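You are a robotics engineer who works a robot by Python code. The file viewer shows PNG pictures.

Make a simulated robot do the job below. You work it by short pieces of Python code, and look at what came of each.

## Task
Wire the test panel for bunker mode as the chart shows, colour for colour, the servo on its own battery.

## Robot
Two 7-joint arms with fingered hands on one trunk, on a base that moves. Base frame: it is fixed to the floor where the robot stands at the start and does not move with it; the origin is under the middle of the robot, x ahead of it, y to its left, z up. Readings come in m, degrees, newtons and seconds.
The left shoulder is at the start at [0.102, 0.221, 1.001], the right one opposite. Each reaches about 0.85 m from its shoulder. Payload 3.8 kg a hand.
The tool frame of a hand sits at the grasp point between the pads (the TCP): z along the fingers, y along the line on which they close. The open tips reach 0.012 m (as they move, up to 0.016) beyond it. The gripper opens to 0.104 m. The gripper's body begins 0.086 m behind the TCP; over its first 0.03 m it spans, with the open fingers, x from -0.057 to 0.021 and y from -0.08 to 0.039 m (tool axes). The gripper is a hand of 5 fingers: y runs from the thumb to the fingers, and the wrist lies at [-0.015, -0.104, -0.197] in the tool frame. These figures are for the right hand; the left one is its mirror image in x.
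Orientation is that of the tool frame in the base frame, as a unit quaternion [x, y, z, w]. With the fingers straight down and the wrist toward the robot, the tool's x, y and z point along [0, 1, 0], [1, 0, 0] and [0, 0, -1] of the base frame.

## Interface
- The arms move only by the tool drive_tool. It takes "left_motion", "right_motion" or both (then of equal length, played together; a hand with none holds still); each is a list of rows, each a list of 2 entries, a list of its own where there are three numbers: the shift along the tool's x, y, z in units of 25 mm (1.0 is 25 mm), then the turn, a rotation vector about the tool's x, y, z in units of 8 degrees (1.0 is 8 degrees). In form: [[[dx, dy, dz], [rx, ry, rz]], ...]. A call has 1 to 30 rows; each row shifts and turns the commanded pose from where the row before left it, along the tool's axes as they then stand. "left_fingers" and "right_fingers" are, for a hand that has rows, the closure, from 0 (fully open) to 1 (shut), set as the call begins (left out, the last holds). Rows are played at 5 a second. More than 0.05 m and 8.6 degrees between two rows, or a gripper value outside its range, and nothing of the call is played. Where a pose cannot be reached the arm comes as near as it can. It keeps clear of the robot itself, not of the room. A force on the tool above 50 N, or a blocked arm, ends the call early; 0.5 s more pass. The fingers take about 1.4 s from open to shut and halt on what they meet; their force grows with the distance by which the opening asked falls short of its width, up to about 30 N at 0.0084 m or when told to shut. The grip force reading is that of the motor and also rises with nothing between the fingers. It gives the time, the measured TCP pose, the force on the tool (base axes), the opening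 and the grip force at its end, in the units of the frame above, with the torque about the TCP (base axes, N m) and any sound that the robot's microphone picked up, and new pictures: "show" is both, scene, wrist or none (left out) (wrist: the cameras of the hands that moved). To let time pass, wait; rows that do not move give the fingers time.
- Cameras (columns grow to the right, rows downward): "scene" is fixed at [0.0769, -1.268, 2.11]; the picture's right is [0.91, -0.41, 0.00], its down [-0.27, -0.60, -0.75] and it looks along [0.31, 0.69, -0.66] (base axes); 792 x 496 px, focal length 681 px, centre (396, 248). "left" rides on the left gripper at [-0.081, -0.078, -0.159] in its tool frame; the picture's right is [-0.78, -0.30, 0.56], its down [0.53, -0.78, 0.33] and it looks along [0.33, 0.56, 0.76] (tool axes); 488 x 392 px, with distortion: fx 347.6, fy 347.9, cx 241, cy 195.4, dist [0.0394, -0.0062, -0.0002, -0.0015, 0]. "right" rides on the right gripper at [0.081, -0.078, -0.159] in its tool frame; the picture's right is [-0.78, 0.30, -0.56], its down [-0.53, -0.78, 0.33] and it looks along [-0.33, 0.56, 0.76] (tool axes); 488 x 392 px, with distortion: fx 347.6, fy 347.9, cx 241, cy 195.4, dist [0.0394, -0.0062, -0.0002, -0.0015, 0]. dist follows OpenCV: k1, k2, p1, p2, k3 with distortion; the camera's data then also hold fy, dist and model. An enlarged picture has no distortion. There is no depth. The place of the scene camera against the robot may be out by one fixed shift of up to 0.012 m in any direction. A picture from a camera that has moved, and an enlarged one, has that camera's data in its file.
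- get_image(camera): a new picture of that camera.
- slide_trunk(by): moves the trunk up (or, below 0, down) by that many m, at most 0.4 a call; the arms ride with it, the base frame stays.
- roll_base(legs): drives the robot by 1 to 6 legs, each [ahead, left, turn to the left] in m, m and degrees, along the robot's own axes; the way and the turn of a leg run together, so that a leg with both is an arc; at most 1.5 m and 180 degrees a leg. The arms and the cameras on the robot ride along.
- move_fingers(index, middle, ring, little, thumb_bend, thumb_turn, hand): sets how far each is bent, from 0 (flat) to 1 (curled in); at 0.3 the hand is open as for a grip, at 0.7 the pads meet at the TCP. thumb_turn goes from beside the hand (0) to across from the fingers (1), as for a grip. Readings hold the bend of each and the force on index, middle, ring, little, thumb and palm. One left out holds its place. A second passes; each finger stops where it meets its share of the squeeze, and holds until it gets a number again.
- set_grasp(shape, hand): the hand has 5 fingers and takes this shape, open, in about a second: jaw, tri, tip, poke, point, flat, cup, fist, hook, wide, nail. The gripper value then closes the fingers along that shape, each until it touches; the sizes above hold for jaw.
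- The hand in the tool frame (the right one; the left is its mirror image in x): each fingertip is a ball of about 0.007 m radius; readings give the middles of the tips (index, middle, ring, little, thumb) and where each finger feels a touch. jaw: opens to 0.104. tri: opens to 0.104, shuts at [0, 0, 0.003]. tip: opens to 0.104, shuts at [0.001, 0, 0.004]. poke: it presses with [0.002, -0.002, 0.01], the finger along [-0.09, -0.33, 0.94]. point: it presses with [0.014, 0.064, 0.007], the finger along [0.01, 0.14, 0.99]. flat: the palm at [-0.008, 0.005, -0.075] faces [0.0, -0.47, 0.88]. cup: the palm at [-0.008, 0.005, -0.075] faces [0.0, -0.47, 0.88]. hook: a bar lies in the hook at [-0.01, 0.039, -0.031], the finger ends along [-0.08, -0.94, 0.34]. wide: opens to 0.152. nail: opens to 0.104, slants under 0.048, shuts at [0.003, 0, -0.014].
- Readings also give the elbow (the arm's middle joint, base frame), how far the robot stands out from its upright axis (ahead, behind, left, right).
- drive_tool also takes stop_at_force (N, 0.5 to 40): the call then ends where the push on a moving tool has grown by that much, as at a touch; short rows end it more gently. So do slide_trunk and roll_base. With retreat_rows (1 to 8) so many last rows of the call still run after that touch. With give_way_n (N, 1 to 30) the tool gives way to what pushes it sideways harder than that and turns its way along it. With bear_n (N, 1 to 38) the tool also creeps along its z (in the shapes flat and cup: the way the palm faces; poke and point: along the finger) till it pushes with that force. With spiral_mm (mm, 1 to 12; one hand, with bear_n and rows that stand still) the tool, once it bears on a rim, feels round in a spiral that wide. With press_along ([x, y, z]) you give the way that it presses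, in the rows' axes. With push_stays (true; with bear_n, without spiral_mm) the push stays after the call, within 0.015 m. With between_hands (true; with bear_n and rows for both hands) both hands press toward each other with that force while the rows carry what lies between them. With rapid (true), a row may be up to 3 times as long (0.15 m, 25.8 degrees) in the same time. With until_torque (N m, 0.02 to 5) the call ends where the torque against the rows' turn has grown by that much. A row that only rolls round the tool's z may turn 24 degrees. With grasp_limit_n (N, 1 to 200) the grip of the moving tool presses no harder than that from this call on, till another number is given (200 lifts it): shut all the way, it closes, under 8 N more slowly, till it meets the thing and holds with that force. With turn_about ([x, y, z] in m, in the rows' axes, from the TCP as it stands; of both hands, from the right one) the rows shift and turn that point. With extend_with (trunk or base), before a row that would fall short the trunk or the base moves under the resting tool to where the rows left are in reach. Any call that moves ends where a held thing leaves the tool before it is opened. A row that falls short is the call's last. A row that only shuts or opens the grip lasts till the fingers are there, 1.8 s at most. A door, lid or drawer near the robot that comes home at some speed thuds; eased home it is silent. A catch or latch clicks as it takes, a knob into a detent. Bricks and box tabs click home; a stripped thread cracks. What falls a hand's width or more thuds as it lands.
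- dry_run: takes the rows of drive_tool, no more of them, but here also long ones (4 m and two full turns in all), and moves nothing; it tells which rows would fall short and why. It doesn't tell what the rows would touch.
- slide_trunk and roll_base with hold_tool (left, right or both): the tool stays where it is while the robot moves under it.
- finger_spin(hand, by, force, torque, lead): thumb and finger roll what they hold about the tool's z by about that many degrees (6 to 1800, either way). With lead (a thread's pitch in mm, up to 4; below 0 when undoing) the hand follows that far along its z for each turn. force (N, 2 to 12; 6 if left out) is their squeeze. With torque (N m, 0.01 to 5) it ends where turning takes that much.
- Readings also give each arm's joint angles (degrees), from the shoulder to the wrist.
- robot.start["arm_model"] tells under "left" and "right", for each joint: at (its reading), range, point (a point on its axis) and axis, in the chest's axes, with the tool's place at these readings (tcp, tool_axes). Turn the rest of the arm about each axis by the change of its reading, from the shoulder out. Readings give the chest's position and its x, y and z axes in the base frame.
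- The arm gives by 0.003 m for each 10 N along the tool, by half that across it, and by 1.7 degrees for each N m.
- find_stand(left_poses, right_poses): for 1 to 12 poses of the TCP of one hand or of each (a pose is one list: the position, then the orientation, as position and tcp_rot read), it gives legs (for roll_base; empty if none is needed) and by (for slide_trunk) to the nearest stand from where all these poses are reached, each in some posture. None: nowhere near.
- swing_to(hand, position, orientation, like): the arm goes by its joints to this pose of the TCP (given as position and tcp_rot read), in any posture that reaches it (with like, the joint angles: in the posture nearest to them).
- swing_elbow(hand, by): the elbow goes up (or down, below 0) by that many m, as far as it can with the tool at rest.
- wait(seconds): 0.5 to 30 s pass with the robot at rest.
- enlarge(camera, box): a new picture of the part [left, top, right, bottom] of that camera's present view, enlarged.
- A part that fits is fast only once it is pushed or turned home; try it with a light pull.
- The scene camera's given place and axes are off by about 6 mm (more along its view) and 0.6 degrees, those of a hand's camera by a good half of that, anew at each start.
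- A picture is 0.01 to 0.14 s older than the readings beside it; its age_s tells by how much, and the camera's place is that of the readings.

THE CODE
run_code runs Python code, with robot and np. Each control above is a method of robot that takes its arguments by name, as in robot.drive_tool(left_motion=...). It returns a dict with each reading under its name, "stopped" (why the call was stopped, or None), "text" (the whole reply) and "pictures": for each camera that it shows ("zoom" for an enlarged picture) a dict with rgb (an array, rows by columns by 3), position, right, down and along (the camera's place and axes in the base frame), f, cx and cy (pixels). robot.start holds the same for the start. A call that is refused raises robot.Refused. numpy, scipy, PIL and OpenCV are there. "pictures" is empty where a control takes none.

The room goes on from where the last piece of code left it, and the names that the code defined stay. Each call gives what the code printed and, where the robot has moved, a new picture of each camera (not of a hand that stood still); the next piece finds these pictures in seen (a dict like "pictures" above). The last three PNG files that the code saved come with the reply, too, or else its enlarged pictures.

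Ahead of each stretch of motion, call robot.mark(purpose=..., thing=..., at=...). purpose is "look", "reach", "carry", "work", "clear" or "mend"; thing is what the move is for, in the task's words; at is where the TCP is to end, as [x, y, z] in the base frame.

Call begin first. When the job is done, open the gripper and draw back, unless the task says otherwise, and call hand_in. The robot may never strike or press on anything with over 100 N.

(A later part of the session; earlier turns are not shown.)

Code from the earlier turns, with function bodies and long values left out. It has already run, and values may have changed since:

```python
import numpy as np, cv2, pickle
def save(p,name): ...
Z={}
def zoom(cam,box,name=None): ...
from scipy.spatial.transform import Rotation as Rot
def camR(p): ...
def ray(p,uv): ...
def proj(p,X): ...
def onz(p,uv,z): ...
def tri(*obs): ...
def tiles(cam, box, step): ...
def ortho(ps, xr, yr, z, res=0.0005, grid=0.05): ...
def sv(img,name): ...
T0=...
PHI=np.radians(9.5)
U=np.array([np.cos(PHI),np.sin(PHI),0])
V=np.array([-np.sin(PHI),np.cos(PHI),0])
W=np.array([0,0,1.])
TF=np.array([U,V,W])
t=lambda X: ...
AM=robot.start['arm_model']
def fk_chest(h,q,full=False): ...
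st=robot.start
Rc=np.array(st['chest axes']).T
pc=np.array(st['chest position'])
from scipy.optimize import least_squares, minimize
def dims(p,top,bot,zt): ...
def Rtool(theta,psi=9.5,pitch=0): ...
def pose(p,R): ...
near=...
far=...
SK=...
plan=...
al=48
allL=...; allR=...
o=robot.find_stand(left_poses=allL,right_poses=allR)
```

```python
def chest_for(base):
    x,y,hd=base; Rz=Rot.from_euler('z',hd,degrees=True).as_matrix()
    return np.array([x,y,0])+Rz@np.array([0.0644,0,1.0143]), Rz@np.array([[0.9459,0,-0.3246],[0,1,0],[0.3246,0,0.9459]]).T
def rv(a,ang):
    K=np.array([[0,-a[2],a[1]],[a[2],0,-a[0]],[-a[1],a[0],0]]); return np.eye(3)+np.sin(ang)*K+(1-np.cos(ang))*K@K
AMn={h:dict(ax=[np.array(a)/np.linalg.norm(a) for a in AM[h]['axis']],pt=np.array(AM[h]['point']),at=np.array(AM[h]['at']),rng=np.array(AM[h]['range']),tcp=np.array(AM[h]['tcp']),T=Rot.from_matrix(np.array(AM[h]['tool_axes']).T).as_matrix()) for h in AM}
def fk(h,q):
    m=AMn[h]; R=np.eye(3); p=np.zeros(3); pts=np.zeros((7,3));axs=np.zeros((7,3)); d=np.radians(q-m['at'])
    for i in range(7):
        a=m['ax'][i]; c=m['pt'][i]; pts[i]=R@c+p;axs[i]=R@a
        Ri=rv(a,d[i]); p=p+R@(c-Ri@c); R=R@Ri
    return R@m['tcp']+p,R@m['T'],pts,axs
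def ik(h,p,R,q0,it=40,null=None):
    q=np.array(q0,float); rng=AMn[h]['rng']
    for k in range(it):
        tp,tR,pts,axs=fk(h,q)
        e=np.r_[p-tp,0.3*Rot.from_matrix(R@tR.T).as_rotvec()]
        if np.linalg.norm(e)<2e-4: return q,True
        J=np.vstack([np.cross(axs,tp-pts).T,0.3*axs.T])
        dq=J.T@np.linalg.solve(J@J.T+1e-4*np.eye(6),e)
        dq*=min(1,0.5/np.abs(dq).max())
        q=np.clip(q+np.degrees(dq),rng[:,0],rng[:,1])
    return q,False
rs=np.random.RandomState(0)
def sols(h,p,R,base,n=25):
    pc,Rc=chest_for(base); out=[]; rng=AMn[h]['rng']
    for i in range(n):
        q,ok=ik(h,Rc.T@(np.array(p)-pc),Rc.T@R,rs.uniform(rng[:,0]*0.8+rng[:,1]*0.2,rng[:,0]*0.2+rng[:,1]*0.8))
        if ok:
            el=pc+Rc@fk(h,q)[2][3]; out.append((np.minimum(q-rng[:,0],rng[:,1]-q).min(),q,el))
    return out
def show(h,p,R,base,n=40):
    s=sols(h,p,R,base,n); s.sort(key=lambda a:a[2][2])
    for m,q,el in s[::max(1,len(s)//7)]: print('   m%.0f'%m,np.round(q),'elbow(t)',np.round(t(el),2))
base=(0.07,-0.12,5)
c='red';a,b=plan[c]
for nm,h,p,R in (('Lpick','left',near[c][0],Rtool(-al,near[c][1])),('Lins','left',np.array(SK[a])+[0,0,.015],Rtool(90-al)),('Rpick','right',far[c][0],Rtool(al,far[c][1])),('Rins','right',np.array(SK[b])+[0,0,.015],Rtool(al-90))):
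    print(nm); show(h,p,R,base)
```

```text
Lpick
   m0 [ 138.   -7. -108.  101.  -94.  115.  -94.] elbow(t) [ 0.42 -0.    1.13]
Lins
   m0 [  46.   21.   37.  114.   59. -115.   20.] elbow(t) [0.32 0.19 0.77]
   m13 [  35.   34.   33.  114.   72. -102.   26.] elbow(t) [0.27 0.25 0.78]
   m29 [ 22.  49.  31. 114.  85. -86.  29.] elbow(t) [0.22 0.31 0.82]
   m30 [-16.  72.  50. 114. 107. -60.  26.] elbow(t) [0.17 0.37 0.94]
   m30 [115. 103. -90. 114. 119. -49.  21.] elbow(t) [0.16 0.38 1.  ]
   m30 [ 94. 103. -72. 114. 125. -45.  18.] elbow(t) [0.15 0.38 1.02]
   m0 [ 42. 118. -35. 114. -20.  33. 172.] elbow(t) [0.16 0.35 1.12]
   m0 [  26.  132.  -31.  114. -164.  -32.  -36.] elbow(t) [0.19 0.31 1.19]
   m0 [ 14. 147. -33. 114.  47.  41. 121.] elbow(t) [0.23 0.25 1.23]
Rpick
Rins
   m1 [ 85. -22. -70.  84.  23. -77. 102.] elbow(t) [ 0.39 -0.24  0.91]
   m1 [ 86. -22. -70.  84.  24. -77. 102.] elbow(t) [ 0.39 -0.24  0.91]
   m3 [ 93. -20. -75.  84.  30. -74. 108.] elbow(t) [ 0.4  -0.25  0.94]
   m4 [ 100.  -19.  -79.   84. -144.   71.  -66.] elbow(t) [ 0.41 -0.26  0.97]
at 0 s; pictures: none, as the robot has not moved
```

```python
def rvs(a,ang):
    K=np.array([[0,-a[2],a[1]],[a[2],0,-a[0]],[-a[1],a[0],0]]); return np.eye(3)+np.sin(ang)[:,None,None]*K+(1-np.cos(ang))[:,None,None]*(K@K)
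def pk1(a,u,v):
    up=u-np.outer(u@a,a); vp=v-np.outer(v@a,a); return np.arctan2(np.cross(up,vp)@a,(up*vp).sum(1))
def euler3(a1,a2,a3,R):
    # R = R1 R2 R3 ; two solutions
    n=len(R); v=R@a3; u=np.tile(a3,(n,1)); c=a1@a2
    al_=(c*(u@a2)-v@a1)/(c*c-1); be=(c*(v@a1)-u@a2)/(c*c-1); cr=np.cross(a1,a2)
    g=np.sqrt(np.clip((1-al_**2-be**2-2*al_*be*c)/(cr@cr),0,None)); out=[]
    for s in (1,-1):
        z=np.outer(al_,a1)+np.outer(be,a2)+s*np.outer(g,cr)
        t2=pk1(a2,u,z); t1=pk1(a1,z,v)
        R3=np.transpose(rvs(a1,t1)@rvs(a2,t2),(0,2,1))@R
        w=np.cross(a3,a2); t3=pk1(a3,np.tile(w,(n,1)),R3@w); out.append(np.c_[t1,t2,t3])
    return out
SW=np.radians(np.arange(0,360,5))
for h in AMn:
    m=AMn[h]; S=m['pt'][1];E=m['pt'][3];Wr=m['pt'][5]
    q4=np.arange(2,144.01,0.1); w=(rvs(m['ax'][3],np.radians(q4-m['at'][3]))@(Wr-E))+E-S
    d=np.linalg.norm(w,axis=1); k=d.argmax(); m['q4']=q4[k:][::-1]; m['d']=d[k:][::-1]; m['wt']=m['T'].T@(Wr-m['tcp'])
print(AMn['left']['d'][[0,-1]],AMn['left']['q4'][[0,-1]])
def aik(h,p,R,chest):
    pc,Rc=chest; m=AMn[h]; p=Rc.T@(np.array(p)-pc); R=Rc.T@R
    S=m['pt'][1];E=m['pt'][3];Wr=m['pt'][5]; w=p+R@m['wt']-S; d=np.linalg.norm(w)
    if d>m['d'][-1] or d<m['d'][0]: return np.zeros((0,7)),np.zeros((0,3)),np.zeros(0)
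    q4=np.interp(d,m['d'],m['q4']); R4=rv(m['ax'][3],np.radians(q4-m['at'][3])); w0=R4@(Wr-E)+E-S
    a=np.cross(w0,w); R0=rv(a/np.linalg.norm(a),np.arctan2(np.linalg.norm(a),w0@w))
    Rs=rvs(w/d,SW)@R0; Rw=np.transpose(Rs@R4,(0,2,1))@(R@m['T'].T)
    el=(Rs@(E-S)+S)@Rc.T+pc; Q=[];EL=[]
    for s in euler3(*m['ax'][:3],Rs):
        for ww in euler3(*m['ax'][4:],Rw):
            q=np.c_[np.degrees(s),np.full(len(SW),q4-m['at'][3]),np.degrees(ww)]+m['at']; Q.append((q+180)%360-180);EL.append(el)
    Q=np.vstack(Q);EL=np.vstack(EL); mg=np.minimum(Q-m['rng'][:,0],m['rng'][:,1]-Q).min(1); k=mg>=0
    return Q[k],EL[k],mg[k]
def chest2(base,dz=0):
    pc,Rc=chest_for(base); return pc+[0,0,dz],Rc
Q,EL,mg=aik('left',st['left_position'],Rot.from_quat(st['left_tcp_rot']).as_matrix(),chest2((0,0,0)))
print(len(Q)); print(np.c_[Q,EL,mg][::3].round(2))
```

```text
[0.2502 0.6229] [144.   10.9]
36
[[ 134.31   35.86  -63.14  102.96   84.86 -111.43   63.9     0.32    0.37    1.12    3.57]
 [ 149.13   39.69  -80.85  102.96   94.98 -100.34   63.92    0.28    0.39    1.16   14.66]
 [ 165.14   39.63  -99.69  102.96  104.93  -89.42   62.      0.24    0.39    1.2     4.86]
 [ 143.95   38.82  -74.71  102.96  -88.33  104.03 -115.86    0.3     0.38    1.15   10.97]
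 [ 159.82   40.1   -93.43  102.96  -78.41   93.01 -117.15    0.26    0.39    1.19   10.18]
 [ -41.01  142.47  111.21  102.96   88.3  -107.74   64.14    0.31    0.38    1.14    4.53]
 [ -25.55  139.89   92.88  102.96   98.28  -96.67   63.49    0.27    0.39    1.18    7.11]
 [  -9.7   141.29   74.19  102.96  108.34  -85.87   60.94    0.23    0.38    1.21    5.71]
 [   4.21  146.37   57.35  102.96  119.18  -75.72   56.42    0.18    0.36    1.25    0.63]
 [ -36.05  141.19  105.29  102.96  -88.33  104.03 -115.86    0.3     0.38    1.15    5.81]
 [ -20.18  139.91   86.57  102.96  -78.41   93.01 -117.15    0.26    0.39    1.19    7.09]
 [  -4.76  142.61   68.29  102.96  -68.17   82.39 -120.33    0.21    0.38    1.22    4.39]]
at 0 s; pictures: none, as the robot has not moved
```

```python
def best(h,p,R,chest,ez=0.93):
    Q,EL,mg=aik(h,p,R,chest)
    k=(Q[:,1]<118)&(EL[:,2]>ez)
    if not k.any(): return -1
    return mg[k].max()
for dz in (0,0.1,0.2,0.3):
    for nm,th,z in (('pick',-46,0.862),('ins',44,0.895)):
        print('dz',dz,nm,'cols y:',np.arange(0.5,-0.21,-0.1).round(1))
        for x in np.arange(0.8,0.29,-0.05):
            print('  x %.2f'%x,' '.join('%3.0f'%best('left',[x,y,z],Rtool(th,0),chest2((0,0,0),dz)) for y in np.arange(0.5,-0.21,-0.1)))
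```

```text
dz 0 pick cols y: [ 0.5  0.4  0.3  0.2  0.1  0.  -0.1 -0.2]
  x 0.80  31  43  42  25  -1  -1  -1  -1
  x 0.75  52  42  37  34  21  -1  -1  -1
  x 0.70  47  38  33  29  26   7  -1  -1
  x 0.65  44  35  28  26  25  15  -1  -1
  x 0.60  38  29  24  22  23  16  -1  -1
  x 0.55  27  21  20  20  22  15   1  -1
  x 0.50  16  10  10  17  18  15   1  -1
  x 0.45   7  -1  -1   8  16  14   0  -1
  x 0.40  -1  -1  -1  -1  14  12  -1  -1
  x 0.35  -1  -1  -1  -1   8  11  -1  -1
  x 0.30  -1  -1  -1  -1   4   8  -1  -1
dz 0 ins cols y: [ 0.5  0.4  0.3  0.2  0.1  0.  -0.1 -0.2]
  x 0.80  -1  -1  -1  34  44  39  19  -1
  x 0.75  -1  -1  47  60  62  51  36  15
  x 0.70  -1  45  55  63  58  59  44  26
  x 0.65  26  48  56  49  44  46  50  33
  x 0.60  37  48  47  36  32  33  40  36
  x 0.55  39  47  36  25  20  22  29  39
  x 0.50  38  43  26  15   9  11  19  33
  x 0.45  35  35  18   5  -1   1  10  25
  x 0.40  31  24  10  -1  -1  -1   2  18
  x 0.35  21  14   4  -1  -1  -1  -1  12
  x 0.30  18   9  -1  -1  -1  -1  -1   8
dz 0.1 pick cols y: [ 0.5  0.4  0.3  0.2  0.1  0.  -0.1 -0.2]
  x 0.80  22  38  38  20  -1  -1  -1  -1
  x 0.75  56  48  41  36  18  -1  -1  -1
  x 0.70  53  43  35  31  27   4  -1  -1
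  x 0.65  49  38  31  27  25  15  -1  -1
  x 0.60  40  34  26  22  23  15  -1  -1
  x 0.55  29  23  21  19  20  14   1  -1
  x 0.50  19  13  13  16  18  13   1  -1
  x 0.45  10   3   3  11  18  11  -1  -1
  x 0.40   2  -1  -1   3  17   9  -1  -1
  x 0.35  -1  -1  -1  -1  11   6  -1  -1
  x 0.30  -1  -1  -1  -1   7   2  -1  -1
dz 0.1 ins cols y: [ 0.5  0.4  0.3  0.2  0.1  0.  -0.1 -0.2]
  x 0.80  -1  -1  -1  31  41  37  -1  -1
  x 0.75  -1  -1  44  60  61  50  35  13
  x 0.70  -1  42  60  65  60  59  44  26
  x 0.65  20  52  61  50  46  47  50  32
  x 0.60  41  53  48  38  33  35  42  36
  x 0.55  42  52  37  27  22  23  31  39
  x 0.50  43  44  28  16  11  13  21  35
  x 0.45  41  36  19   7   1   3  12  27
  x 0.40  37  30  12  -1  -1  -1   4  20
  x 0.35  32  24   6  -1  -1  -1  -1  14
  x 0.30  28  21   1  -1  -1  -1  -1  10
dz 0.2 pick cols y: [ 0.5  0.4  0.3  0.2  0.1  0.  -0.1 -0.2]
  x 0.80  -1  -1  -1  -1  -1  -1  -1  -1
  x 0.75  43  53  46  32  -1  -1  -1  -1
  x 0.70  60  49  40  35  24  -1  -1  -1
  x 0.65  56  44  35  28  27  10  -1  -1
  x 0.60  49  42  33  26  22  15  -1  -1
  x 0.55  38  32  26  19  20  14  -1  -1
  x 0.50  28  22  22  16  16  12   1  -1
  x 0.45  20  13  13  12  14  10  -1  -1
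  x 0.40  12   5   6  13  13   7  -1  -1
  x 0.35   6  -1  -1   7  18   7  -1  -1
  x 0.30   2  -1  -1   3  17  10  -1  -1
dz 0.2 ins cols y: [ 0.5  0.4  0.3  0.2  0.1  0.  -0.1 -0.2]
  x 0.80  -1  -1  -1  -1  21  -1  -1  -1
  x 0.75  -1  -1  28  49  56  45  30  -1
  x 0.70  -1  24  56  68  66  55  40  21
  x 0.65  -1  53  64  58  53  54  47  29
  x 0.60  35  55  56  45  41  42  49  34
  x 0.55  45  56  45  34  30  31  38  37
  x 0.50  46  52  35  24  20  21  29  39
  x 0.45  48  44  27  16  11  12  20  34
  x 0.40  44  37  20   8   3   4  13  28
  x 0.35  38  32  15   2  -1  -1   7  22
  x 0.30  33  29  11  -1  -1  -1   3  18
dz 0.3 pick cols y: [ 0.5  0.4  0.3  0.2  0.1  0.  -0.1 -0.2]
  x 0.80  -1  -1  -1  -1  -1  -1  -1  -1
  x 0.75  -1  22  21  -1  -1  -1  -1  -1
  x 0.70  45  54  47  33  -1  -1  -1  -1
  x 0.65  63  52  43  35  24  -1  -1  -1
  x 0.60  61  50  41  32  26   8  -1  -1
  x 0.55  52  46  40  32  23  15  -1  -1
  x 0.50  43  37  37  31  23  13  -1  -1
  x 0.45  35  29  29  32  23  13  -1  -1
  x 0.40  28  22  22  29  23  13   1  -1
  x 0.35  23  16  17  23  23  13   1  -1
  x 0.30  19  12  13  19  25  14   1  -1
dz 0.3 ins cols y: [ 0.5  0.4  0.3  0.2  0.1  0.  -0.1 -0.2]
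  x 0.80  -1  -1  -1  -1  -1  -1  -1  -1
  x 0.75  -1  -1  -1  14  32  29  -1  -1
  x 0.70  -1  -1  33  52  57  47  31  -1
  x 0.65  -1  26  57  66  66  55  40  21
  x 0.60  -1  51  67  59  54  55  46  28
  x 0.55  29  56  58  48  43  44  51  33
  x 0.50  48  56  49  38  34  35  42  36
  x 0.45  57  56  41  30  25  27  34  38
  x 0.40  59  51  34  23  18  20  28  39
  x 0.35  52  46  29  18  13  14  22  36
  x 0.30  49  42  25  14   9  10  19  33
at 0 s; pictures: none, as the robot has not moved
```

```python
def lst(h,p,R,chest,step=2):
    Q,EL,mg=aik(h,p,R,chest); k=(Q[:,5]<0)
    print(np.c_[Q.round(0),EL.round(2),mg.round(0)][k][::step])
for dz in (0,0.2):
    print('pick',dz); lst('left',[0.63,0.16,0.862],Rtool(-46,0),chest2((0,0,0),dz))
    print('ins',dz); lst('left',[0.63,0.16,0.895],Rtool(44,0),chest2((0,0,0),dz),3)
```

```text
pick 0
[[  99.     25.    -77.     94.     25.   -113.     34.      0.38    0.32    0.96    2.  ]
 [ 108.     26.    -87.     94.     34.   -109.     41.      0.38    0.32    1.      6.  ]
 [ 116.     26.    -97.     94.     43.   -105.     47.      0.38    0.32    1.03   10.  ]
 [ 125.     24.   -107.     94.     51.   -100.     51.      0.37    0.31    1.07   15.  ]
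 [ 132.     21.   -117.     94.     59.    -94.     55.      0.37    0.3     1.1    21.  ]
 [ 139.     17.   -125.     94.     66.    -88.     59.      0.36    0.28    1.13   22.  ]
 [ 146.     12.   -133.     94.     73.    -82.     61.      0.35    0.26    1.16   14.  ]
 [ 151.      7.   -141.     94.     80.    -75.     63.      0.33    0.24    1.18    6.  ]
 [  55.    -21.    -15.     94.    -57.    -96.    -21.      0.28    0.11    0.8     2.  ]
 [  58.    -14.    -21.     94.    -49.   -101.    -17.      0.3     0.14    0.8     9.  ]
 [  61.     -6.    -27.     94.    -41.   -106.    -12.      0.31    0.18    0.8     9.  ]
 [  65.      0.    -33.     94.    -32.   -110.     -6.      0.33    0.21    0.82    5.  ]
 [  69.      6.    -39.     94.    -22.   -114.      1.      0.34    0.24    0.83    1.  ]
 [  95.     24.    -72.     94.     20.   -114.     31.      0.37    0.31    0.94    1.  ]]
ins 0
[[  71.     57.    -38.    103.     82.    -57.     48.      0.25    0.46    0.91   41.  ]
 [  91.     65.    -64.    103.     92.    -46.     49.      0.25    0.47    0.97   41.  ]
 [ 121.     66.   -100.    103.    104.    -35.     47.      0.24    0.48    1.03   41.  ]
 [ 146.     61.   -131.    103.    122.    -25.     38.      0.24    0.47    1.08   16.  ]
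 [  67.    -21.     32.    103.     11.   -111.      2.      0.33    0.13    0.83    2.  ]
 [  61.    -10.     22.    103.     25.   -107.     13.      0.32    0.18    0.81    8.  ]
 [  57.      2.     13.    103.     37.   -102.     23.      0.31    0.24    0.79   13.  ]
 [  56.     14.      4.    103.     48.    -94.     31.      0.29    0.29    0.79   21.  ]
 [  56.     26.     -4.    103.     58.    -85.     38.      0.28    0.35    0.81   30.  ]
 [  58.     38.    -14.    103.     68.    -75.     43.      0.27    0.4     0.84   40.  ]
 [  64.     50.    -27.    103.     76.    -65.     47.      0.26    0.44    0.88   41.  ]
 [ -50.    115.     68.    103.    109.    -32.     45.      0.24    0.48    1.05   16.  ]
 [ -28.    122.     41.    103.    130.    -22.     33.      0.24    0.46    1.1    25.  ]
 [ -14.    140.     15.    103.   -160.    -17.    -23.      0.25    0.4     1.18    4.  ]]
pick 0.2
[[  78.     21.    -82.     83.      8.    -99.     44.      0.35    0.3     1.06   16.  ]
 [  86.     22.    -92.     83.     17.    -97.     50.      0.36    0.3     1.09   18.  ]
 [  93.     21.   -102.     83.     25.    -95.     56.      0.37    0.3     1.12   20.  ]
 [ 101.     19.   -111.     83.     33.    -92.     62.      0.38    0.29    1.15   23.  ]
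 [ 107.     16.   -120.     83.     41.    -88.     67.      0.39    0.28    1.18   27.  ]
 [ 113.     12.   -129.     83.     48.    -84.     71.      0.39    0.26    1.2    18.  ]
 [ 118.      7.   -137.     83.     56.    -79.     75.      0.39    0.24    1.23   10.  ]
 [ 123.      2.   -145.     83.     63.    -73.     79.      0.39    0.21    1.25    2.  ]
 [  37.    -18.    -14.     83.    -60.    -75.     -1.      0.22    0.12    0.95    5.  ]
 [  40.    -11.    -21.     83.    -53.    -80.      3.      0.23    0.15    0.95   12.  ]
 [  42.     -5.    -27.     83.    -46.    -85.      7.      0.24    0.18    0.95   18.  ]
 [  46.      1.    -34.     83.    -38.    -90.     12.      0.26    0.21    0.95   24.  ]
 [  50.      7.    -42.     83.    -31.    -93.     17.      0.27    0.23    0.96   22.  ]
 [  55.     11.    -50.     83.    -22.    -96.     23.      0.29    0.26    0.98   19.  ]
 [  61.     15.    -58.     83.    -14.    -98.     29.      0.31    0.27    1.     17.  ]
 [  68.     19.    -67.     83.     -5.    -99.     35.      0.32    0.29    1.02   16.  ]
 [  75.     21.    -77.     83.      4.    -99.     41.      0.34    0.3     1.05   16.  ]]
ins 0.2
[[  52.     52.    -43.     94.     79.    -36.     33.      0.22    0.44    1.05   50.  ]
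 [  68.     59.    -67.     94.     88.    -26.     35.      0.24    0.46    1.1    50.  ]
 [  91.     61.    -96.     94.    101.    -16.     33.      0.26    0.46    1.15   50.  ]
 [ 112.     57.   -124.     94.    139.     -6.      5.      0.28    0.45    1.2    23.  ]
 [ 127.    -20.    146.     94.    -51.    -70.    -77.      0.38    0.14    1.26    1.  ]
 [  44.    -16.     30.     94.     25.    -87.     -9.      0.24    0.15    0.95    7.  ]
 [  39.     -6.     19.     94.     35.    -82.      0.      0.23    0.2     0.94   17.  ]
 [  36.      5.      9.     94.     45.    -75.      9.      0.21    0.25    0.93   28.  ]
 [  35.     17.      0.     94.     53.    -68.     16.      0.21    0.31    0.94   40.  ]
 [  36.     28.    -10.     94.     61.    -59.     22.      0.21    0.36    0.96   50.  ]
 [  40.     39.    -22.     94.     69.    -50.     27.      0.21    0.4     0.99   50.  ]
 [  48.     49.    -37.     94.     76.    -40.     32.      0.22    0.43    1.03   50.  ]
 [ -51.    134.     30.     94.   -110.    -12.    -91.      0.31    0.42    1.25   13.  ]
 [ -45.    145.     17.     94.    -93.    -22.    -99.      0.33    0.38    1.28    2.  ]]
at 0 s; pictures: none, as the robot has not moved
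```

```python
ST=dict(robot.start); LOG=[]
def upd(o,quiet=False):
    global ST
    for k,v in o.items():
        if k not in('pictures','text'): ST[k]=v
    LOG.append({k:v for k,v in o.items() if k!='pictures'})
    if not quiet: print(o['text'])
    return o
def P(h): return np.array(ST[h+'_position'],float)
def RR(h): return Rot.from_quat(ST[h+'_tcp_rot']).as_matrix()
ST0=dict(robot.start)
robot.mark(purpose='reach',thing='red lead',at=[0.50,-0.09,0.90])
upd(robot.set_grasp(shape='tip',hand='left'),True)
upd(robot.set_grasp(shape='tip',hand='right'),True)
o=upd(robot.slide_trunk(by=0.23))
```

```text
clock: 5.3
left_position: [0.4872, 0.0946, 1.343]
left_tcp_rot: [0.707, 0.707, -0.001, 0.0]
left_ft_force: [0.1, -0.4, -0.1]
left_ft_torque: [-0.01, 0.01, -0.01]
left_gripper_width: 0.104
left_finger_force: 0.0
left_shape: tip
left_bend: [0.3, 0.93, 0.95, 0.96, 0.3, 0.97]
left_finger forces: [0.1, 0.1, 0.0, 0.0, 0.0, 0.1]
left_fingertips: [[-0.0001, 0.0578, 0.0021], [0.0094, -0.0035, -0.0468], [0.0251, -0.008, -0.055], [0.0368, -0.0081, -0.0616], [-0.0006, -0.0604, 0.0023]]
left_joint angles: [100.5, 26.0, -49.6, 92.5, 62.6, -115.1, 51.1]
left_elbow: [0.2909, 0.328, 1.3123]
right_position: [0.4649, -0.3818, 1.3538]
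right_tcp_rot: [0.706, 0.708, 0.0, -0.001]
right_ft_force: [-0.2, 0.6, 0.2]
right_ft_torque: [-0.02, 0.01, -0.03]
right_gripper_width: 0.1039
right_finger_force: 0.1
right_shape: tip
right_bend: [0.3, 0.93, 0.95, 0.96, 0.3, 0.97]
right_finger forces: [0.0, 0.0, 0.0, 0.0, 0.0, 0.0]
right_fingertips: [[0.0009, 0.0585, 0.0016], [-0.0092, -0.0037, -0.0476], [-0.0251, -0.0065, -0.055], [-0.0358, -0.0085, -0.0618], [0.0003, -0.0596, 0.0033]]
right_joint angles: [-2.6, 122.3, 30.5, 90.0, 114.3, -75.0, 16.3]
right_elbow: [0.064, -0.4592, 1.4231]
trunk travel left (down, up): [-0.33, 0.126]
robot x, y, heading: [0.0003, 0.0017, 0.2]
stands out: [0.555, 0.316, 0.407, 0.533]
chest position: [-0.0158, -0.0002, 1.2565]
chest axes: [[0.999, 0.0, -0.0454], [0.0, 1.0, 0.0001], [0.0454, -0.0001, 0.999]]
at 5 s; pictures: scene, right, left
```

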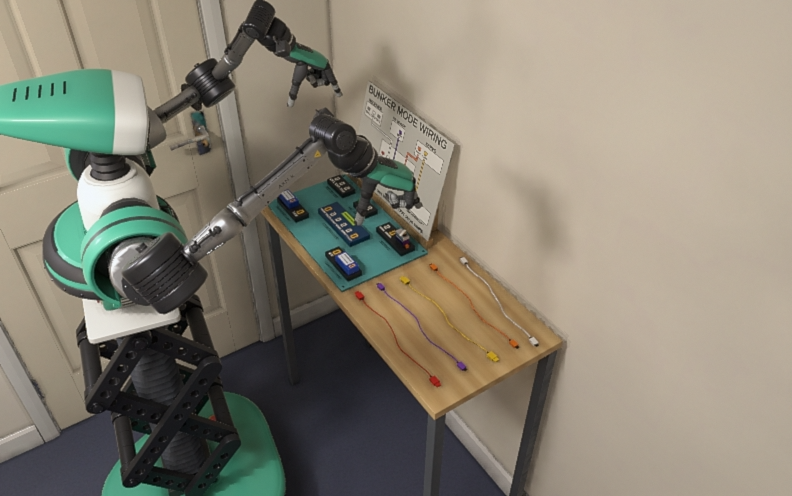

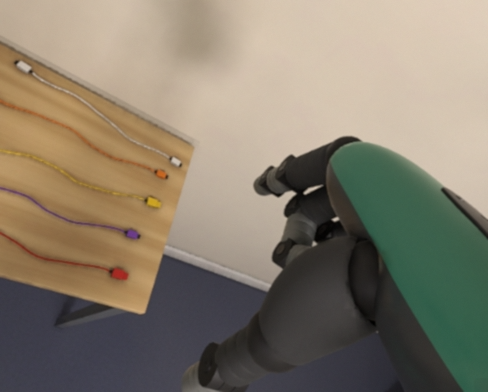

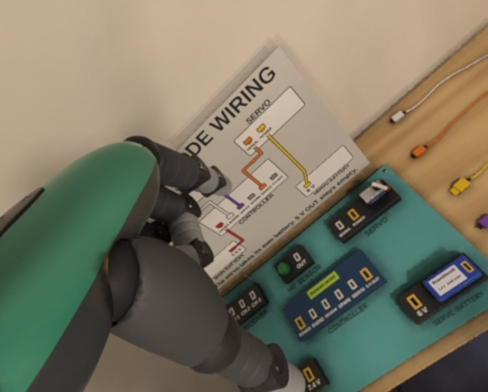

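```python
T1={'scene':tiles('scene',[250,130,580,420],132),'left':tiles('left',[180,60,488,392],100),'right':tiles('right',[0,30,220,320],100)}
ST1=dict(ST)
sv(ortho(T1['scene'],(0.40,0.78),(-0.12,0.48),0.88,0.0005),'o_s')
zoom('scene',[270,25,355,115],'hL'); zoom('scene',[330,140,440,235],'hR')
```

```text
at 5 s; pictures: o_s.png, hL.png, hR.png
```

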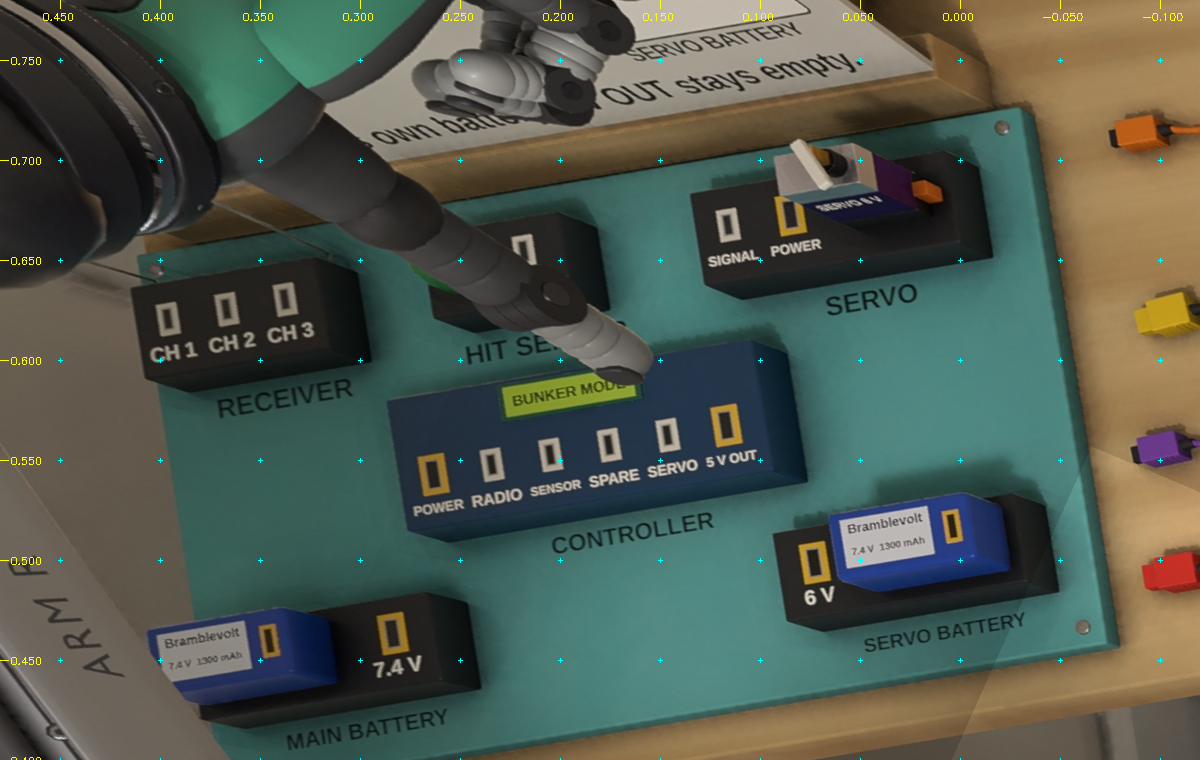

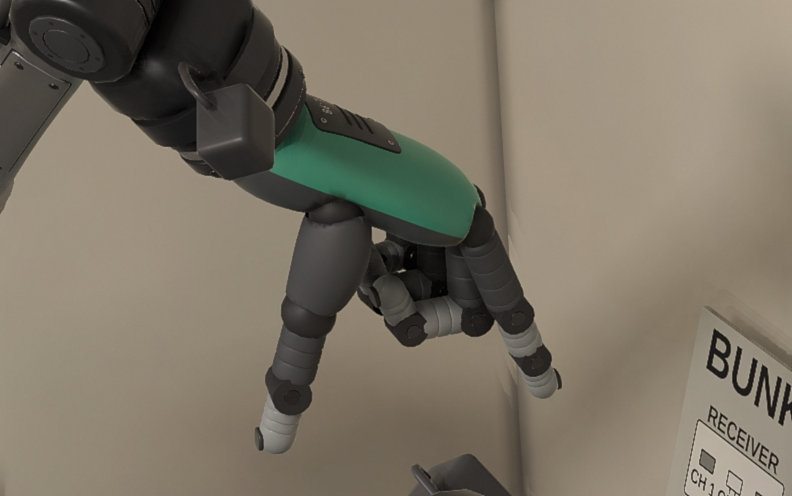

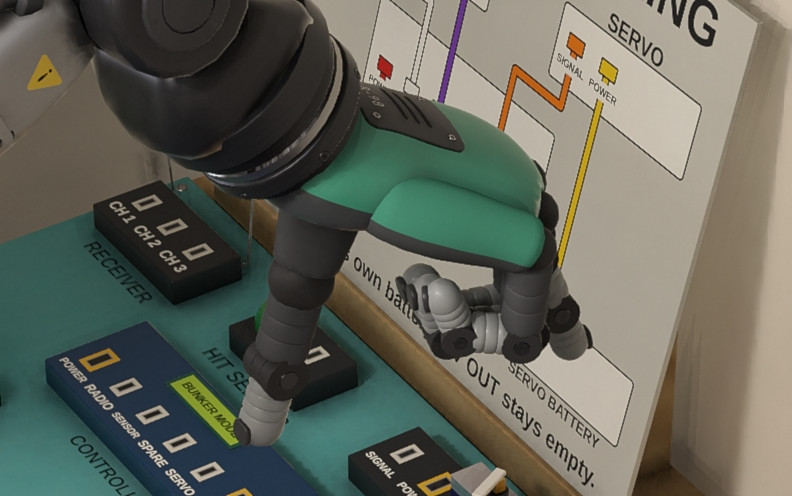

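```python
def ontoolx(p,uv,h,x,off=np.zeros(3)):
    o,d=ray(p,uv); R=RR(h); o=R.T@(o-P(h)); d=R.T@d; return o+d*(x-o[0])/d[0]
a=ontoolx(Z['hL'],(541,381),'left',0); b=ontoolx(Z['hL'],(277,436),'left',0); print('L tips',a,b)
offL=(np.array([0,0.0578,0.0021])-a+np.array([0,-0.0604,0.0023])-b)/2; print(offL)
for nm,uv,x in (('idx DIP',(536,360),0),('idx PIP',(515,316),-0.002),('idx MCP',(478,222),-0.01),('mid PIP',(477,321),0.009),('mid DIP',(411,332),0.009),('th IP',(289,392),0),('th MCP',(308,316),0),('th CMC',(335,215),0),('cam',(238,132),-0.081)):
    print(nm,ontoolx(Z['hL'],uv,'left',x)+offL)
a=ontoolx(Z['hR'],(570,341),'right',0); b=ontoolx(Z['hR'],(264,424),'right',0); print('R tips',a,b)
offR=(np.array([0,0.0585,0.0016])-a+np.array([0,-0.0596,0.0033])-b)/2; print(offR)
for nm,uv,x in (('lit PIP',(523,343),-0.043),('lit DIP',(455,340),-0.039),('lit tip',(436,298),-0.036),('lit MCP',(530,255),-0.048)):
    print(nm,ontoolx(Z['hR'],uv,'right',x)+offR)
print(Z['hL']['f'], np.linalg.norm(P('left')+RR('left')@[-0.081,-0.078,-0.159]-Z['hL']['position']))
zoom('scene',[320,240,375,285],'b_s'); zoom('left',[385,245,488,330],'b_l'); zoom('scene',[320,168,385,222],'rx')
```

```text
L tips [-0.      0.053   0.0051] [ 0.     -0.0632  0.0049]
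[ 0.      0.0038 -0.0028]
idx DIP [ 0.      0.0551 -0.0078]
idx PIP [-0.002   0.0465 -0.0309]
idx MCP [-0.01    0.0306 -0.0795]
mid PIP [ 0.009   0.0333 -0.0261]
mid DIP [ 0.009   0.0044 -0.0272]
th IP [ 0.     -0.0523 -0.0165]
th MCP [ 0.     -0.041  -0.0483]
th CMC [ 0.     -0.0257 -0.0892]
cam [-0.081  -0.0819 -0.1687]
R tips [0.     0.053  0.0016] [-0.     -0.0622  0.0009]
[0.     0.004  0.0012]
lit PIP [-0.043   0.0181 -0.0387]
lit DIP [-0.039  -0.0047 -0.0443]
lit tip [-0.036  -0.0102 -0.0611]
lit MCP [-0.048   0.0176 -0.078 ]
3755.1 1.45706531872885
at 5 s; pictures: b_s.png, b_l.png, rx.png
```

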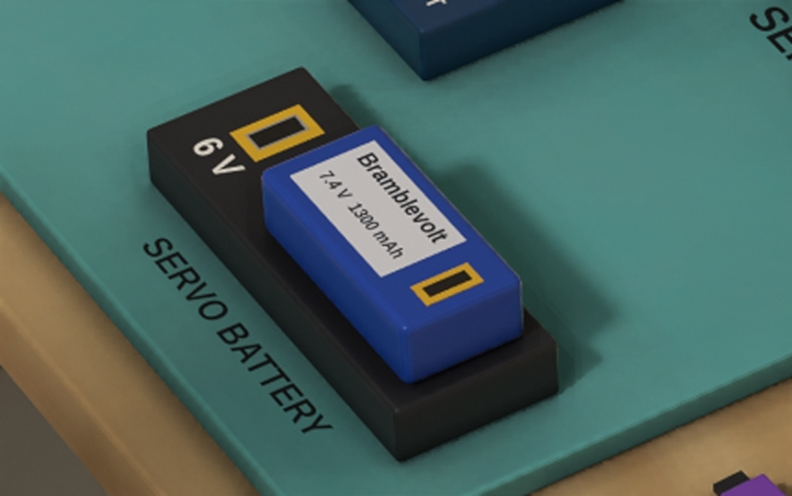

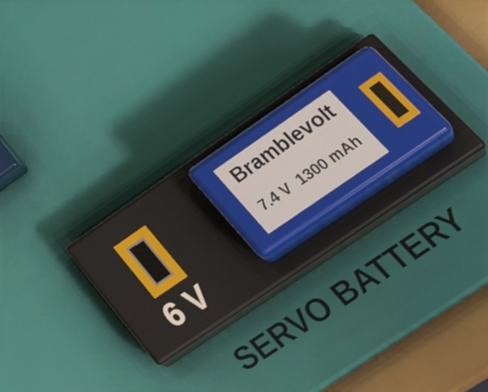

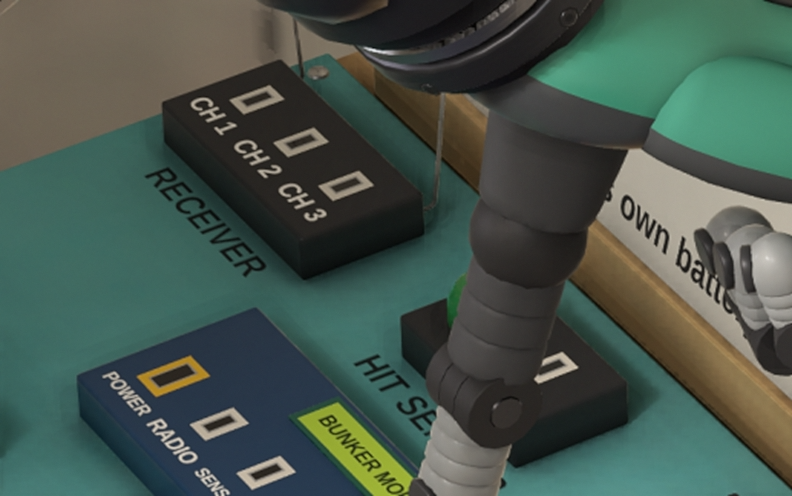

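```python
CH_P=np.array(ST['chest position']); CH_R=np.array(ST['chest axes']).T
def chest3(base):
    x,y,hd=base; Rz=Rot.from_euler('z',hd,degrees=True).as_matrix()
    return np.array([x,y,0])+Rz@CH_P, Rz@CH_R
def chest_now(): return np.array(ST['chest position']),np.array(ST['chest axes']).T
for nm,th,z in (('pick',-53,0.862),('ins',37,0.895)):
    print(nm,'cols y:',np.arange(0.5,-0.21,-0.05).round(2))
    for x in np.arange(0.75,0.34,-0.05):
        print('  x %.2f'%x,' '.join('%3.0f'%best('left',[x,y,z],Rtool(th,0),chest3((0,0,0))) for y in np.arange(0.5,-0.21,-0.05)))
lst('left',[0.54,0.165,0.862],Rtool(-53,0),chest3((0,0,0)))
CAL={c:np.zeros(6) for c in('scene','left','right')}
def cal(p,c=None,d=None):
    # corrected copy of a picture's camera
    c=c or p['cam']; d=CAL[c] if d is None else d
    R=Rot.from_matrix(camR(p)).as_matrix(); q=dict(p); q['position']=np.array(p['position'])+R.T@d[:3]
    R2=Rot.from_rotvec(d[3:]).as_matrix()@R; q['right'],q['down'],q['along']=R2; return q
def patch(p,X0,half=(0.014,0.014),res=0.0001,ax=(U,V)):
    a=np.arange(half[0],-half[0]-1e-9,-res); b=np.arange(half[1],-half[1]-1e-9,-res)
    A,B=np.meshgrid(a,b,indexing='ij'); Pp=np.array(X0)+A[...,None]*ax[0]+B[...,None]*ax[1]
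    uv=(proj(p,Pp.reshape(-1,3)).reshape(len(a),len(b),2)-0.5).astype(np.float32)
    im=cv2.remap(p['rgb'].astype(np.uint8),uv[...,0],uv[...,1],cv2.INTER_LINEAR)
    return im,(lambda r,c:np.array(X0)+(half[0]-r*res)*ax[0]+(half[1]-c*res)*ax[1])
def pick_tile(ps,X):
    bst=None
    for p in ps:
        if (np.array(X)-p['position'])@p['along']<0.02: continue
        u,v=proj(p,X)[0]; h,w=p['rgb'].shape[:2]; m=min(u,w-u,v,h-v)
        if m>0 and (bst is None or m>bst[0]): bst=(m,p)
    return bst and bst[1]
def mosaic_patch(ps,X0,half,res,ax=(U,V)):
    a=np.arange(half[0],-half[0]-1e-9,-res); b=np.arange(half[1],-half[1]-1e-9,-res)
    A,B=np.meshgrid(a,b,indexing='ij'); Pp=(np.array(X0)+A[...,None]*ax[0]+B[...,None]*ax[1]).reshape(-1,3)
    img=np.zeros((len(a),len(b),3),np.uint8); bs=np.zeros(img.shape[:2])
    for p in ps:
        h,w=p['rgb'].shape[:2]; c=proj(p,Pp[[0,len(b)-1,-1,-len(b)]])
        if c[:,0].max()<0 or c[:,0].min()>w or c[:,1].max()<0 or c[:,1].min()>h: continue
        uv=(proj(p,Pp).reshape(len(a),len(b),2)-0.5).astype(np.float32)
        m=np.minimum(np.minimum(uv[...,0],w-1-uv[...,0]),np.minimum(uv[...,1],h-1-uv[...,1]))
        im=cv2.remap(p['rgb'].astype(np.uint8),uv[...,0],uv[...,1],cv2.INTER_LINEAR); k=m>bs; img[k]=im[k];bs[k]=m[k]
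    return img,(lambda r,c:np.array(X0)+(half[0]-r*res)*ax[0]+(half[1]-c*res)*ax[1])
def find_socket(ps,X0,big,half=0.02):
    res=0.0001; im,f=mosaic_patch(ps,X0,(half,half),res)
    g=cv2.GaussianBlur(im[...,0].astype(np.float32),(0,0),1.5)
    lo=np.percentile(g,30); hi=np.percentile(g,96)
    if hi-lo<40: return None,im
    m=(g>(lo+hi)/2).astype(np.uint8); cs,hier=cv2.findContours(m,cv2.RETR_CCOMP,cv2.CHAIN_APPROX_NONE); out=[]
    for i,c in enumerate(cs):
        if hier[0][i][3]!=-1 or hier[0][i][2]==-1: continue
        (cx,cy),(w,h),an=cv2.minAreaRect(c); L,S=max(w,h)*res,min(w,h)*res; ar=cv2.contourArea(c)/(w*h+1e-9)
        eL,eS=(0.0198,0.0135) if big else (0.0160,0.0103)
        if abs(L-eL)<0.0016 and abs(S-eS)<0.0014 and ar>0.9:
            M=cv2.moments(c); X=f(M['m01']/M['m00'],M['m10']/M['m00']); out.append((np.linalg.norm(X-X0),X,L,S,((an+45)%90-45)))
    if not out: return None,im
    return min(out,key=lambda a:a[0])[1:],im
SK.update({'CH1':[0.621,0.399,0.88],'CH3':[0.631,0.340,0.88],'SPARE':[0.562,0.179,0.88],'5V':[0.572,0.12,0.88]})
SK={k:np.array(v) for k,v in SK.items()}
BIG={'SPOW','6V','74','CPOW','5V'}
SHOTS=[]
def add_shot(cam,ps):
    for p in ps: p['cam']=cam
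    SHOTS.append(dict(cam=cam,ps=ps,obs={},clock=ST['clock'])); return SHOTS[-1]
for T in (T0,T1):
    for c in T: add_shot(c,T[c])
def detect_sockets(sh,verbose=True,half=0.02):
    ps=[cal(p) for p in sh['ps']]
    for k,X in SK.items():
        if pick_tile(ps,X) is None: continue
        r,im=find_socket(ps,X,k in BIG,half)
        if r is None: continue
        p=ps[0]; c=camR(p)@(r[0]-p['position']); sh['obs'][k]=c[:2]/c[2]
        if verbose: print(sh['cam'],k,t(r[0]),'%.1f %.1f %.1f'%(r[1]*1e3,r[2]*1e3,r[3]))
for sh in SHOTS:
    if sh['cam']!='right': detect_sockets(sh)
```

```text
pick cols y: [ 0.5   0.45  0.4   0.35  0.3   0.25  0.2   0.15  0.1   0.05  0.   -0.05 -0.1  -0.15 -0.2 ]
  x 0.75  -1  -1  -1  -1  -1  -1  -1  -1  -1  -1  -1  -1  -1  -1  -1
  x 0.70  -1  -1  -1  -1  -1  -1  -1  -1  -1  -1  -1  -1  -1  -1  -1
  x 0.65  41  47  49  48  42  35  26  -1  -1  -1  -1  -1  -1  -1  -1
  x 0.60  59  53  49  44  39  35  33  28  17  -1  -1  -1  -1  -1  -1
  x 0.55  56  51  47  42  38  33  29  25  23  16  -1  -1  -1  -1  -1
  x 0.50  52  49  46  41  37  32  28  24  19  16  11  -1  -1  -1  -1
  x 0.45  42  38  37  37  36  32  27  23  19  15  10   3  -1  -1  -1
  x 0.40  33  29  28  28  29  32  27  22  19  14   9   4  -1  -1  -1
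  x 0.35  25  22  20  20  21  24  28  23  19  14   8   3  -1  -1  -1
ins cols y: [ 0.5   0.45  0.4   0.35  0.3   0.25  0.2   0.15  0.1   0.05  0.   -0.05 -0.1  -0.15 -0.2 ]
  x 0.75  -1  -1  -1  -1  -1  -1  -1  -1  -1  -1  -1  -1  -1  -1  -1
  x 0.70  -1  -1  -1  -1  -1  -1  21  30  33  31  26  -1  -1  -1  -1
  x 0.65  -1  -1  -1  20  40  49  55  58  57  51  45  37  29  17  -1
  x 0.60  -1  -1  38  52  62  68  69  66  65  60  54  46  38  29  18
  x 0.55  -1  44  59  65  65  59  55  52  51  52  54  53  44  36  26
  x 0.50  45  56  61  60  53  47  43  41  40  40  42  45  49  40  31
  x 0.45  51  56  58  49  42  37  33  30  29  30  32  35  40  43  34
  x 0.40  52  51  49  41  34  28  24  21  20  20  23  26  31  38  36
  x 0.35  51  48  42  33  26  20  16  13  12  12  14  18  24  30  36
[[  58.     17.    -87.     75.      2.    -98.     46.      0.26    0.28    1.09   17.  ]
 [  65.     17.    -97.     75.     11.    -97.     52.      0.28    0.28    1.12   18.  ]
 [  71.     15.   -106.     75.     20.    -95.     58.      0.29    0.27    1.14   20.  ]
 [  78.     13.   -116.     75.     29.    -93.     63.      0.3     0.26    1.17   22.  ]
 [  83.     10.   -125.     75.     37.    -90.     68.      0.31    0.25    1.19   22.  ]
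 [  88.      6.   -133.     75.     45.    -86.     72.      0.31    0.23    1.21   14.  ]
 [  93.      1.   -141.     75.     53.    -82.     76.      0.32    0.21    1.23    6.  ]
 [  17.    -22.     -9.     75.    -75.    -66.      6.      0.12    0.11    1.      1.  ]
 [  19.    -16.    -17.     75.    -68.    -72.      8.      0.13    0.13    0.99    7.  ]
 [  21.    -10.    -24.     75.    -60.    -77.     11.      0.14    0.16    0.99   13.  ]
 [  24.     -4.    -31.     75.    -53.    -82.     14.      0.15    0.18    0.99   19.  ]
 [  27.      1.    -39.     75.    -45.    -86.     18.      0.17    0.21    1.     24.  ]
 [  32.      6.    -47.     75.    -37.    -90.     22.      0.18    0.23    1.01   25.  ]
 [  37.     10.    -55.     75.    -29.    -93.     27.      0.2     0.25    1.02   22.  ]
 [  42.     13.    -64.     75.    -20.    -95.     32.      0.22    0.26    1.04   20.  ]
 [  48.     15.    -73.     75.    -11.    -97.     38.      0.24    0.27    1.06   18.  ]
 [  55.     17.    -83.     75.     -2.    -98.     44.      0.25    0.28    1.08   17.  ]]
scene CH2 [0.6775 0.2579 0.88  ] 16.3 10.6 0.5
scene OUT [0.6816 0.1066 0.88  ] 16.3 10.6 0.4
scene SIG [0.6777 0.0038 0.88  ] 16.3 10.6 0.0
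scene 74 [0.5039 0.2028 0.88  ] 20.3 13.5 0.5
scene CPOW [0.579  0.1697 0.88  ] 20.2 13.6 0.3
scene SERVO [0.579  0.0509 0.88  ] 16.2 10.5 0.0
scene CH1 [0.6775 0.2876 0.88  ] 16.3 10.7 0.0
scene CH3 [0.6776 0.2283 0.88  ] 16.2 10.6 0.0
scene SPARE [0.579  0.0806 0.88  ] 16.2 10.6 0.0
left OUT [0.6881 0.109  0.88  ] 16.1 10.2 0.0
left SIG [0.6838 0.006  0.88  ] 16.2 10.2 0.0
left SPOW [ 0.6836 -0.0257  0.88  ] 20.1 13.2 0.0
left 6V [ 0.5092 -0.0087  0.88  ] 20.1 13.1 0.0
left RADIO [0.5853 0.1424 0.88  ] 16.1 10.2 0.4
left SENSOR [0.5852 0.1127 0.88  ] 16.1 10.2 0.0
left SERVO [0.5849 0.0533 0.88  ] 16.1 10.1 0.0
left SPARE [0.585 0.083 0.88 ] 16.1 10.2 0.6
left 5V [0.5847 0.0236 0.88  ] 20.1 13.2 0.0
scene CH2 [0.6776 0.258  0.88  ] 16.3 10.6 0.5
scene SIG [0.6777 0.0038 0.88  ] 16.3 10.5 0.4
scene 6V [ 0.5041 -0.0109  0.88  ] 20.1 13.4 0.0
scene 74 [0.504  0.2028 0.88  ] 20.2 13.5 0.4
scene CPOW [0.579  0.1697 0.88  ] 20.1 13.6 0.0
scene RADIO [0.579 0.14  0.88 ] 16.2 10.5 0.0
scene SENSOR [0.579  0.1103 0.88  ] 16.2 10.5 0.0
scene SERVO [0.5791 0.0509 0.88  ] 16.2 10.6 0.0
scene CH1 [0.6775 0.2876 0.88  ] 16.3 10.5 0.4
scene CH3 [0.6776 0.2283 0.88  ] 16.2 10.5 0.4
scene SPARE [0.579  0.0806 0.88  ] 16.2 10.5 0.0
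scene 5V [0.5791 0.0213 0.88  ] 20.3 13.5 0.4
left CH2 [0.6852 0.2623 0.88  ] 16.2 10.2 0.5
left OUT [0.6882 0.1107 0.88  ] 16.2 10.3 0.0
left SIG [0.6837 0.0075 0.88  ] 16.2 10.2 0.0
left SPOW [ 0.6835 -0.0243  0.88  ] 20.1 13.3 0.0
left 6V [ 0.5088 -0.0071  0.88  ] 20.1 13.2 0.5
left 74 [0.5102 0.2071 0.88  ] 20.1 13.1 0.5
left CPOW [0.5855 0.1738 0.88  ] 20.1 13.2 0.4
left RADIO [0.5852 0.1441 0.88  ] 16.2 10.2 0.0
left SENSOR [0.585  0.1144 0.88  ] 16.2 10.2 0.6
left SERVO [0.5847 0.0549 0.88  ] 16.2 10.2 0.0
left CH3 [0.685  0.2326 0.88  ] 16.1 10.2 0.0
left SPARE [0.5849 0.0846 0.88  ] 16.2 10.2 0.5
left 5V [0.5845 0.0251 0.88  ] 20.2 13.3 0.0
at 5 s; pictures: none, as the robot has not moved
```

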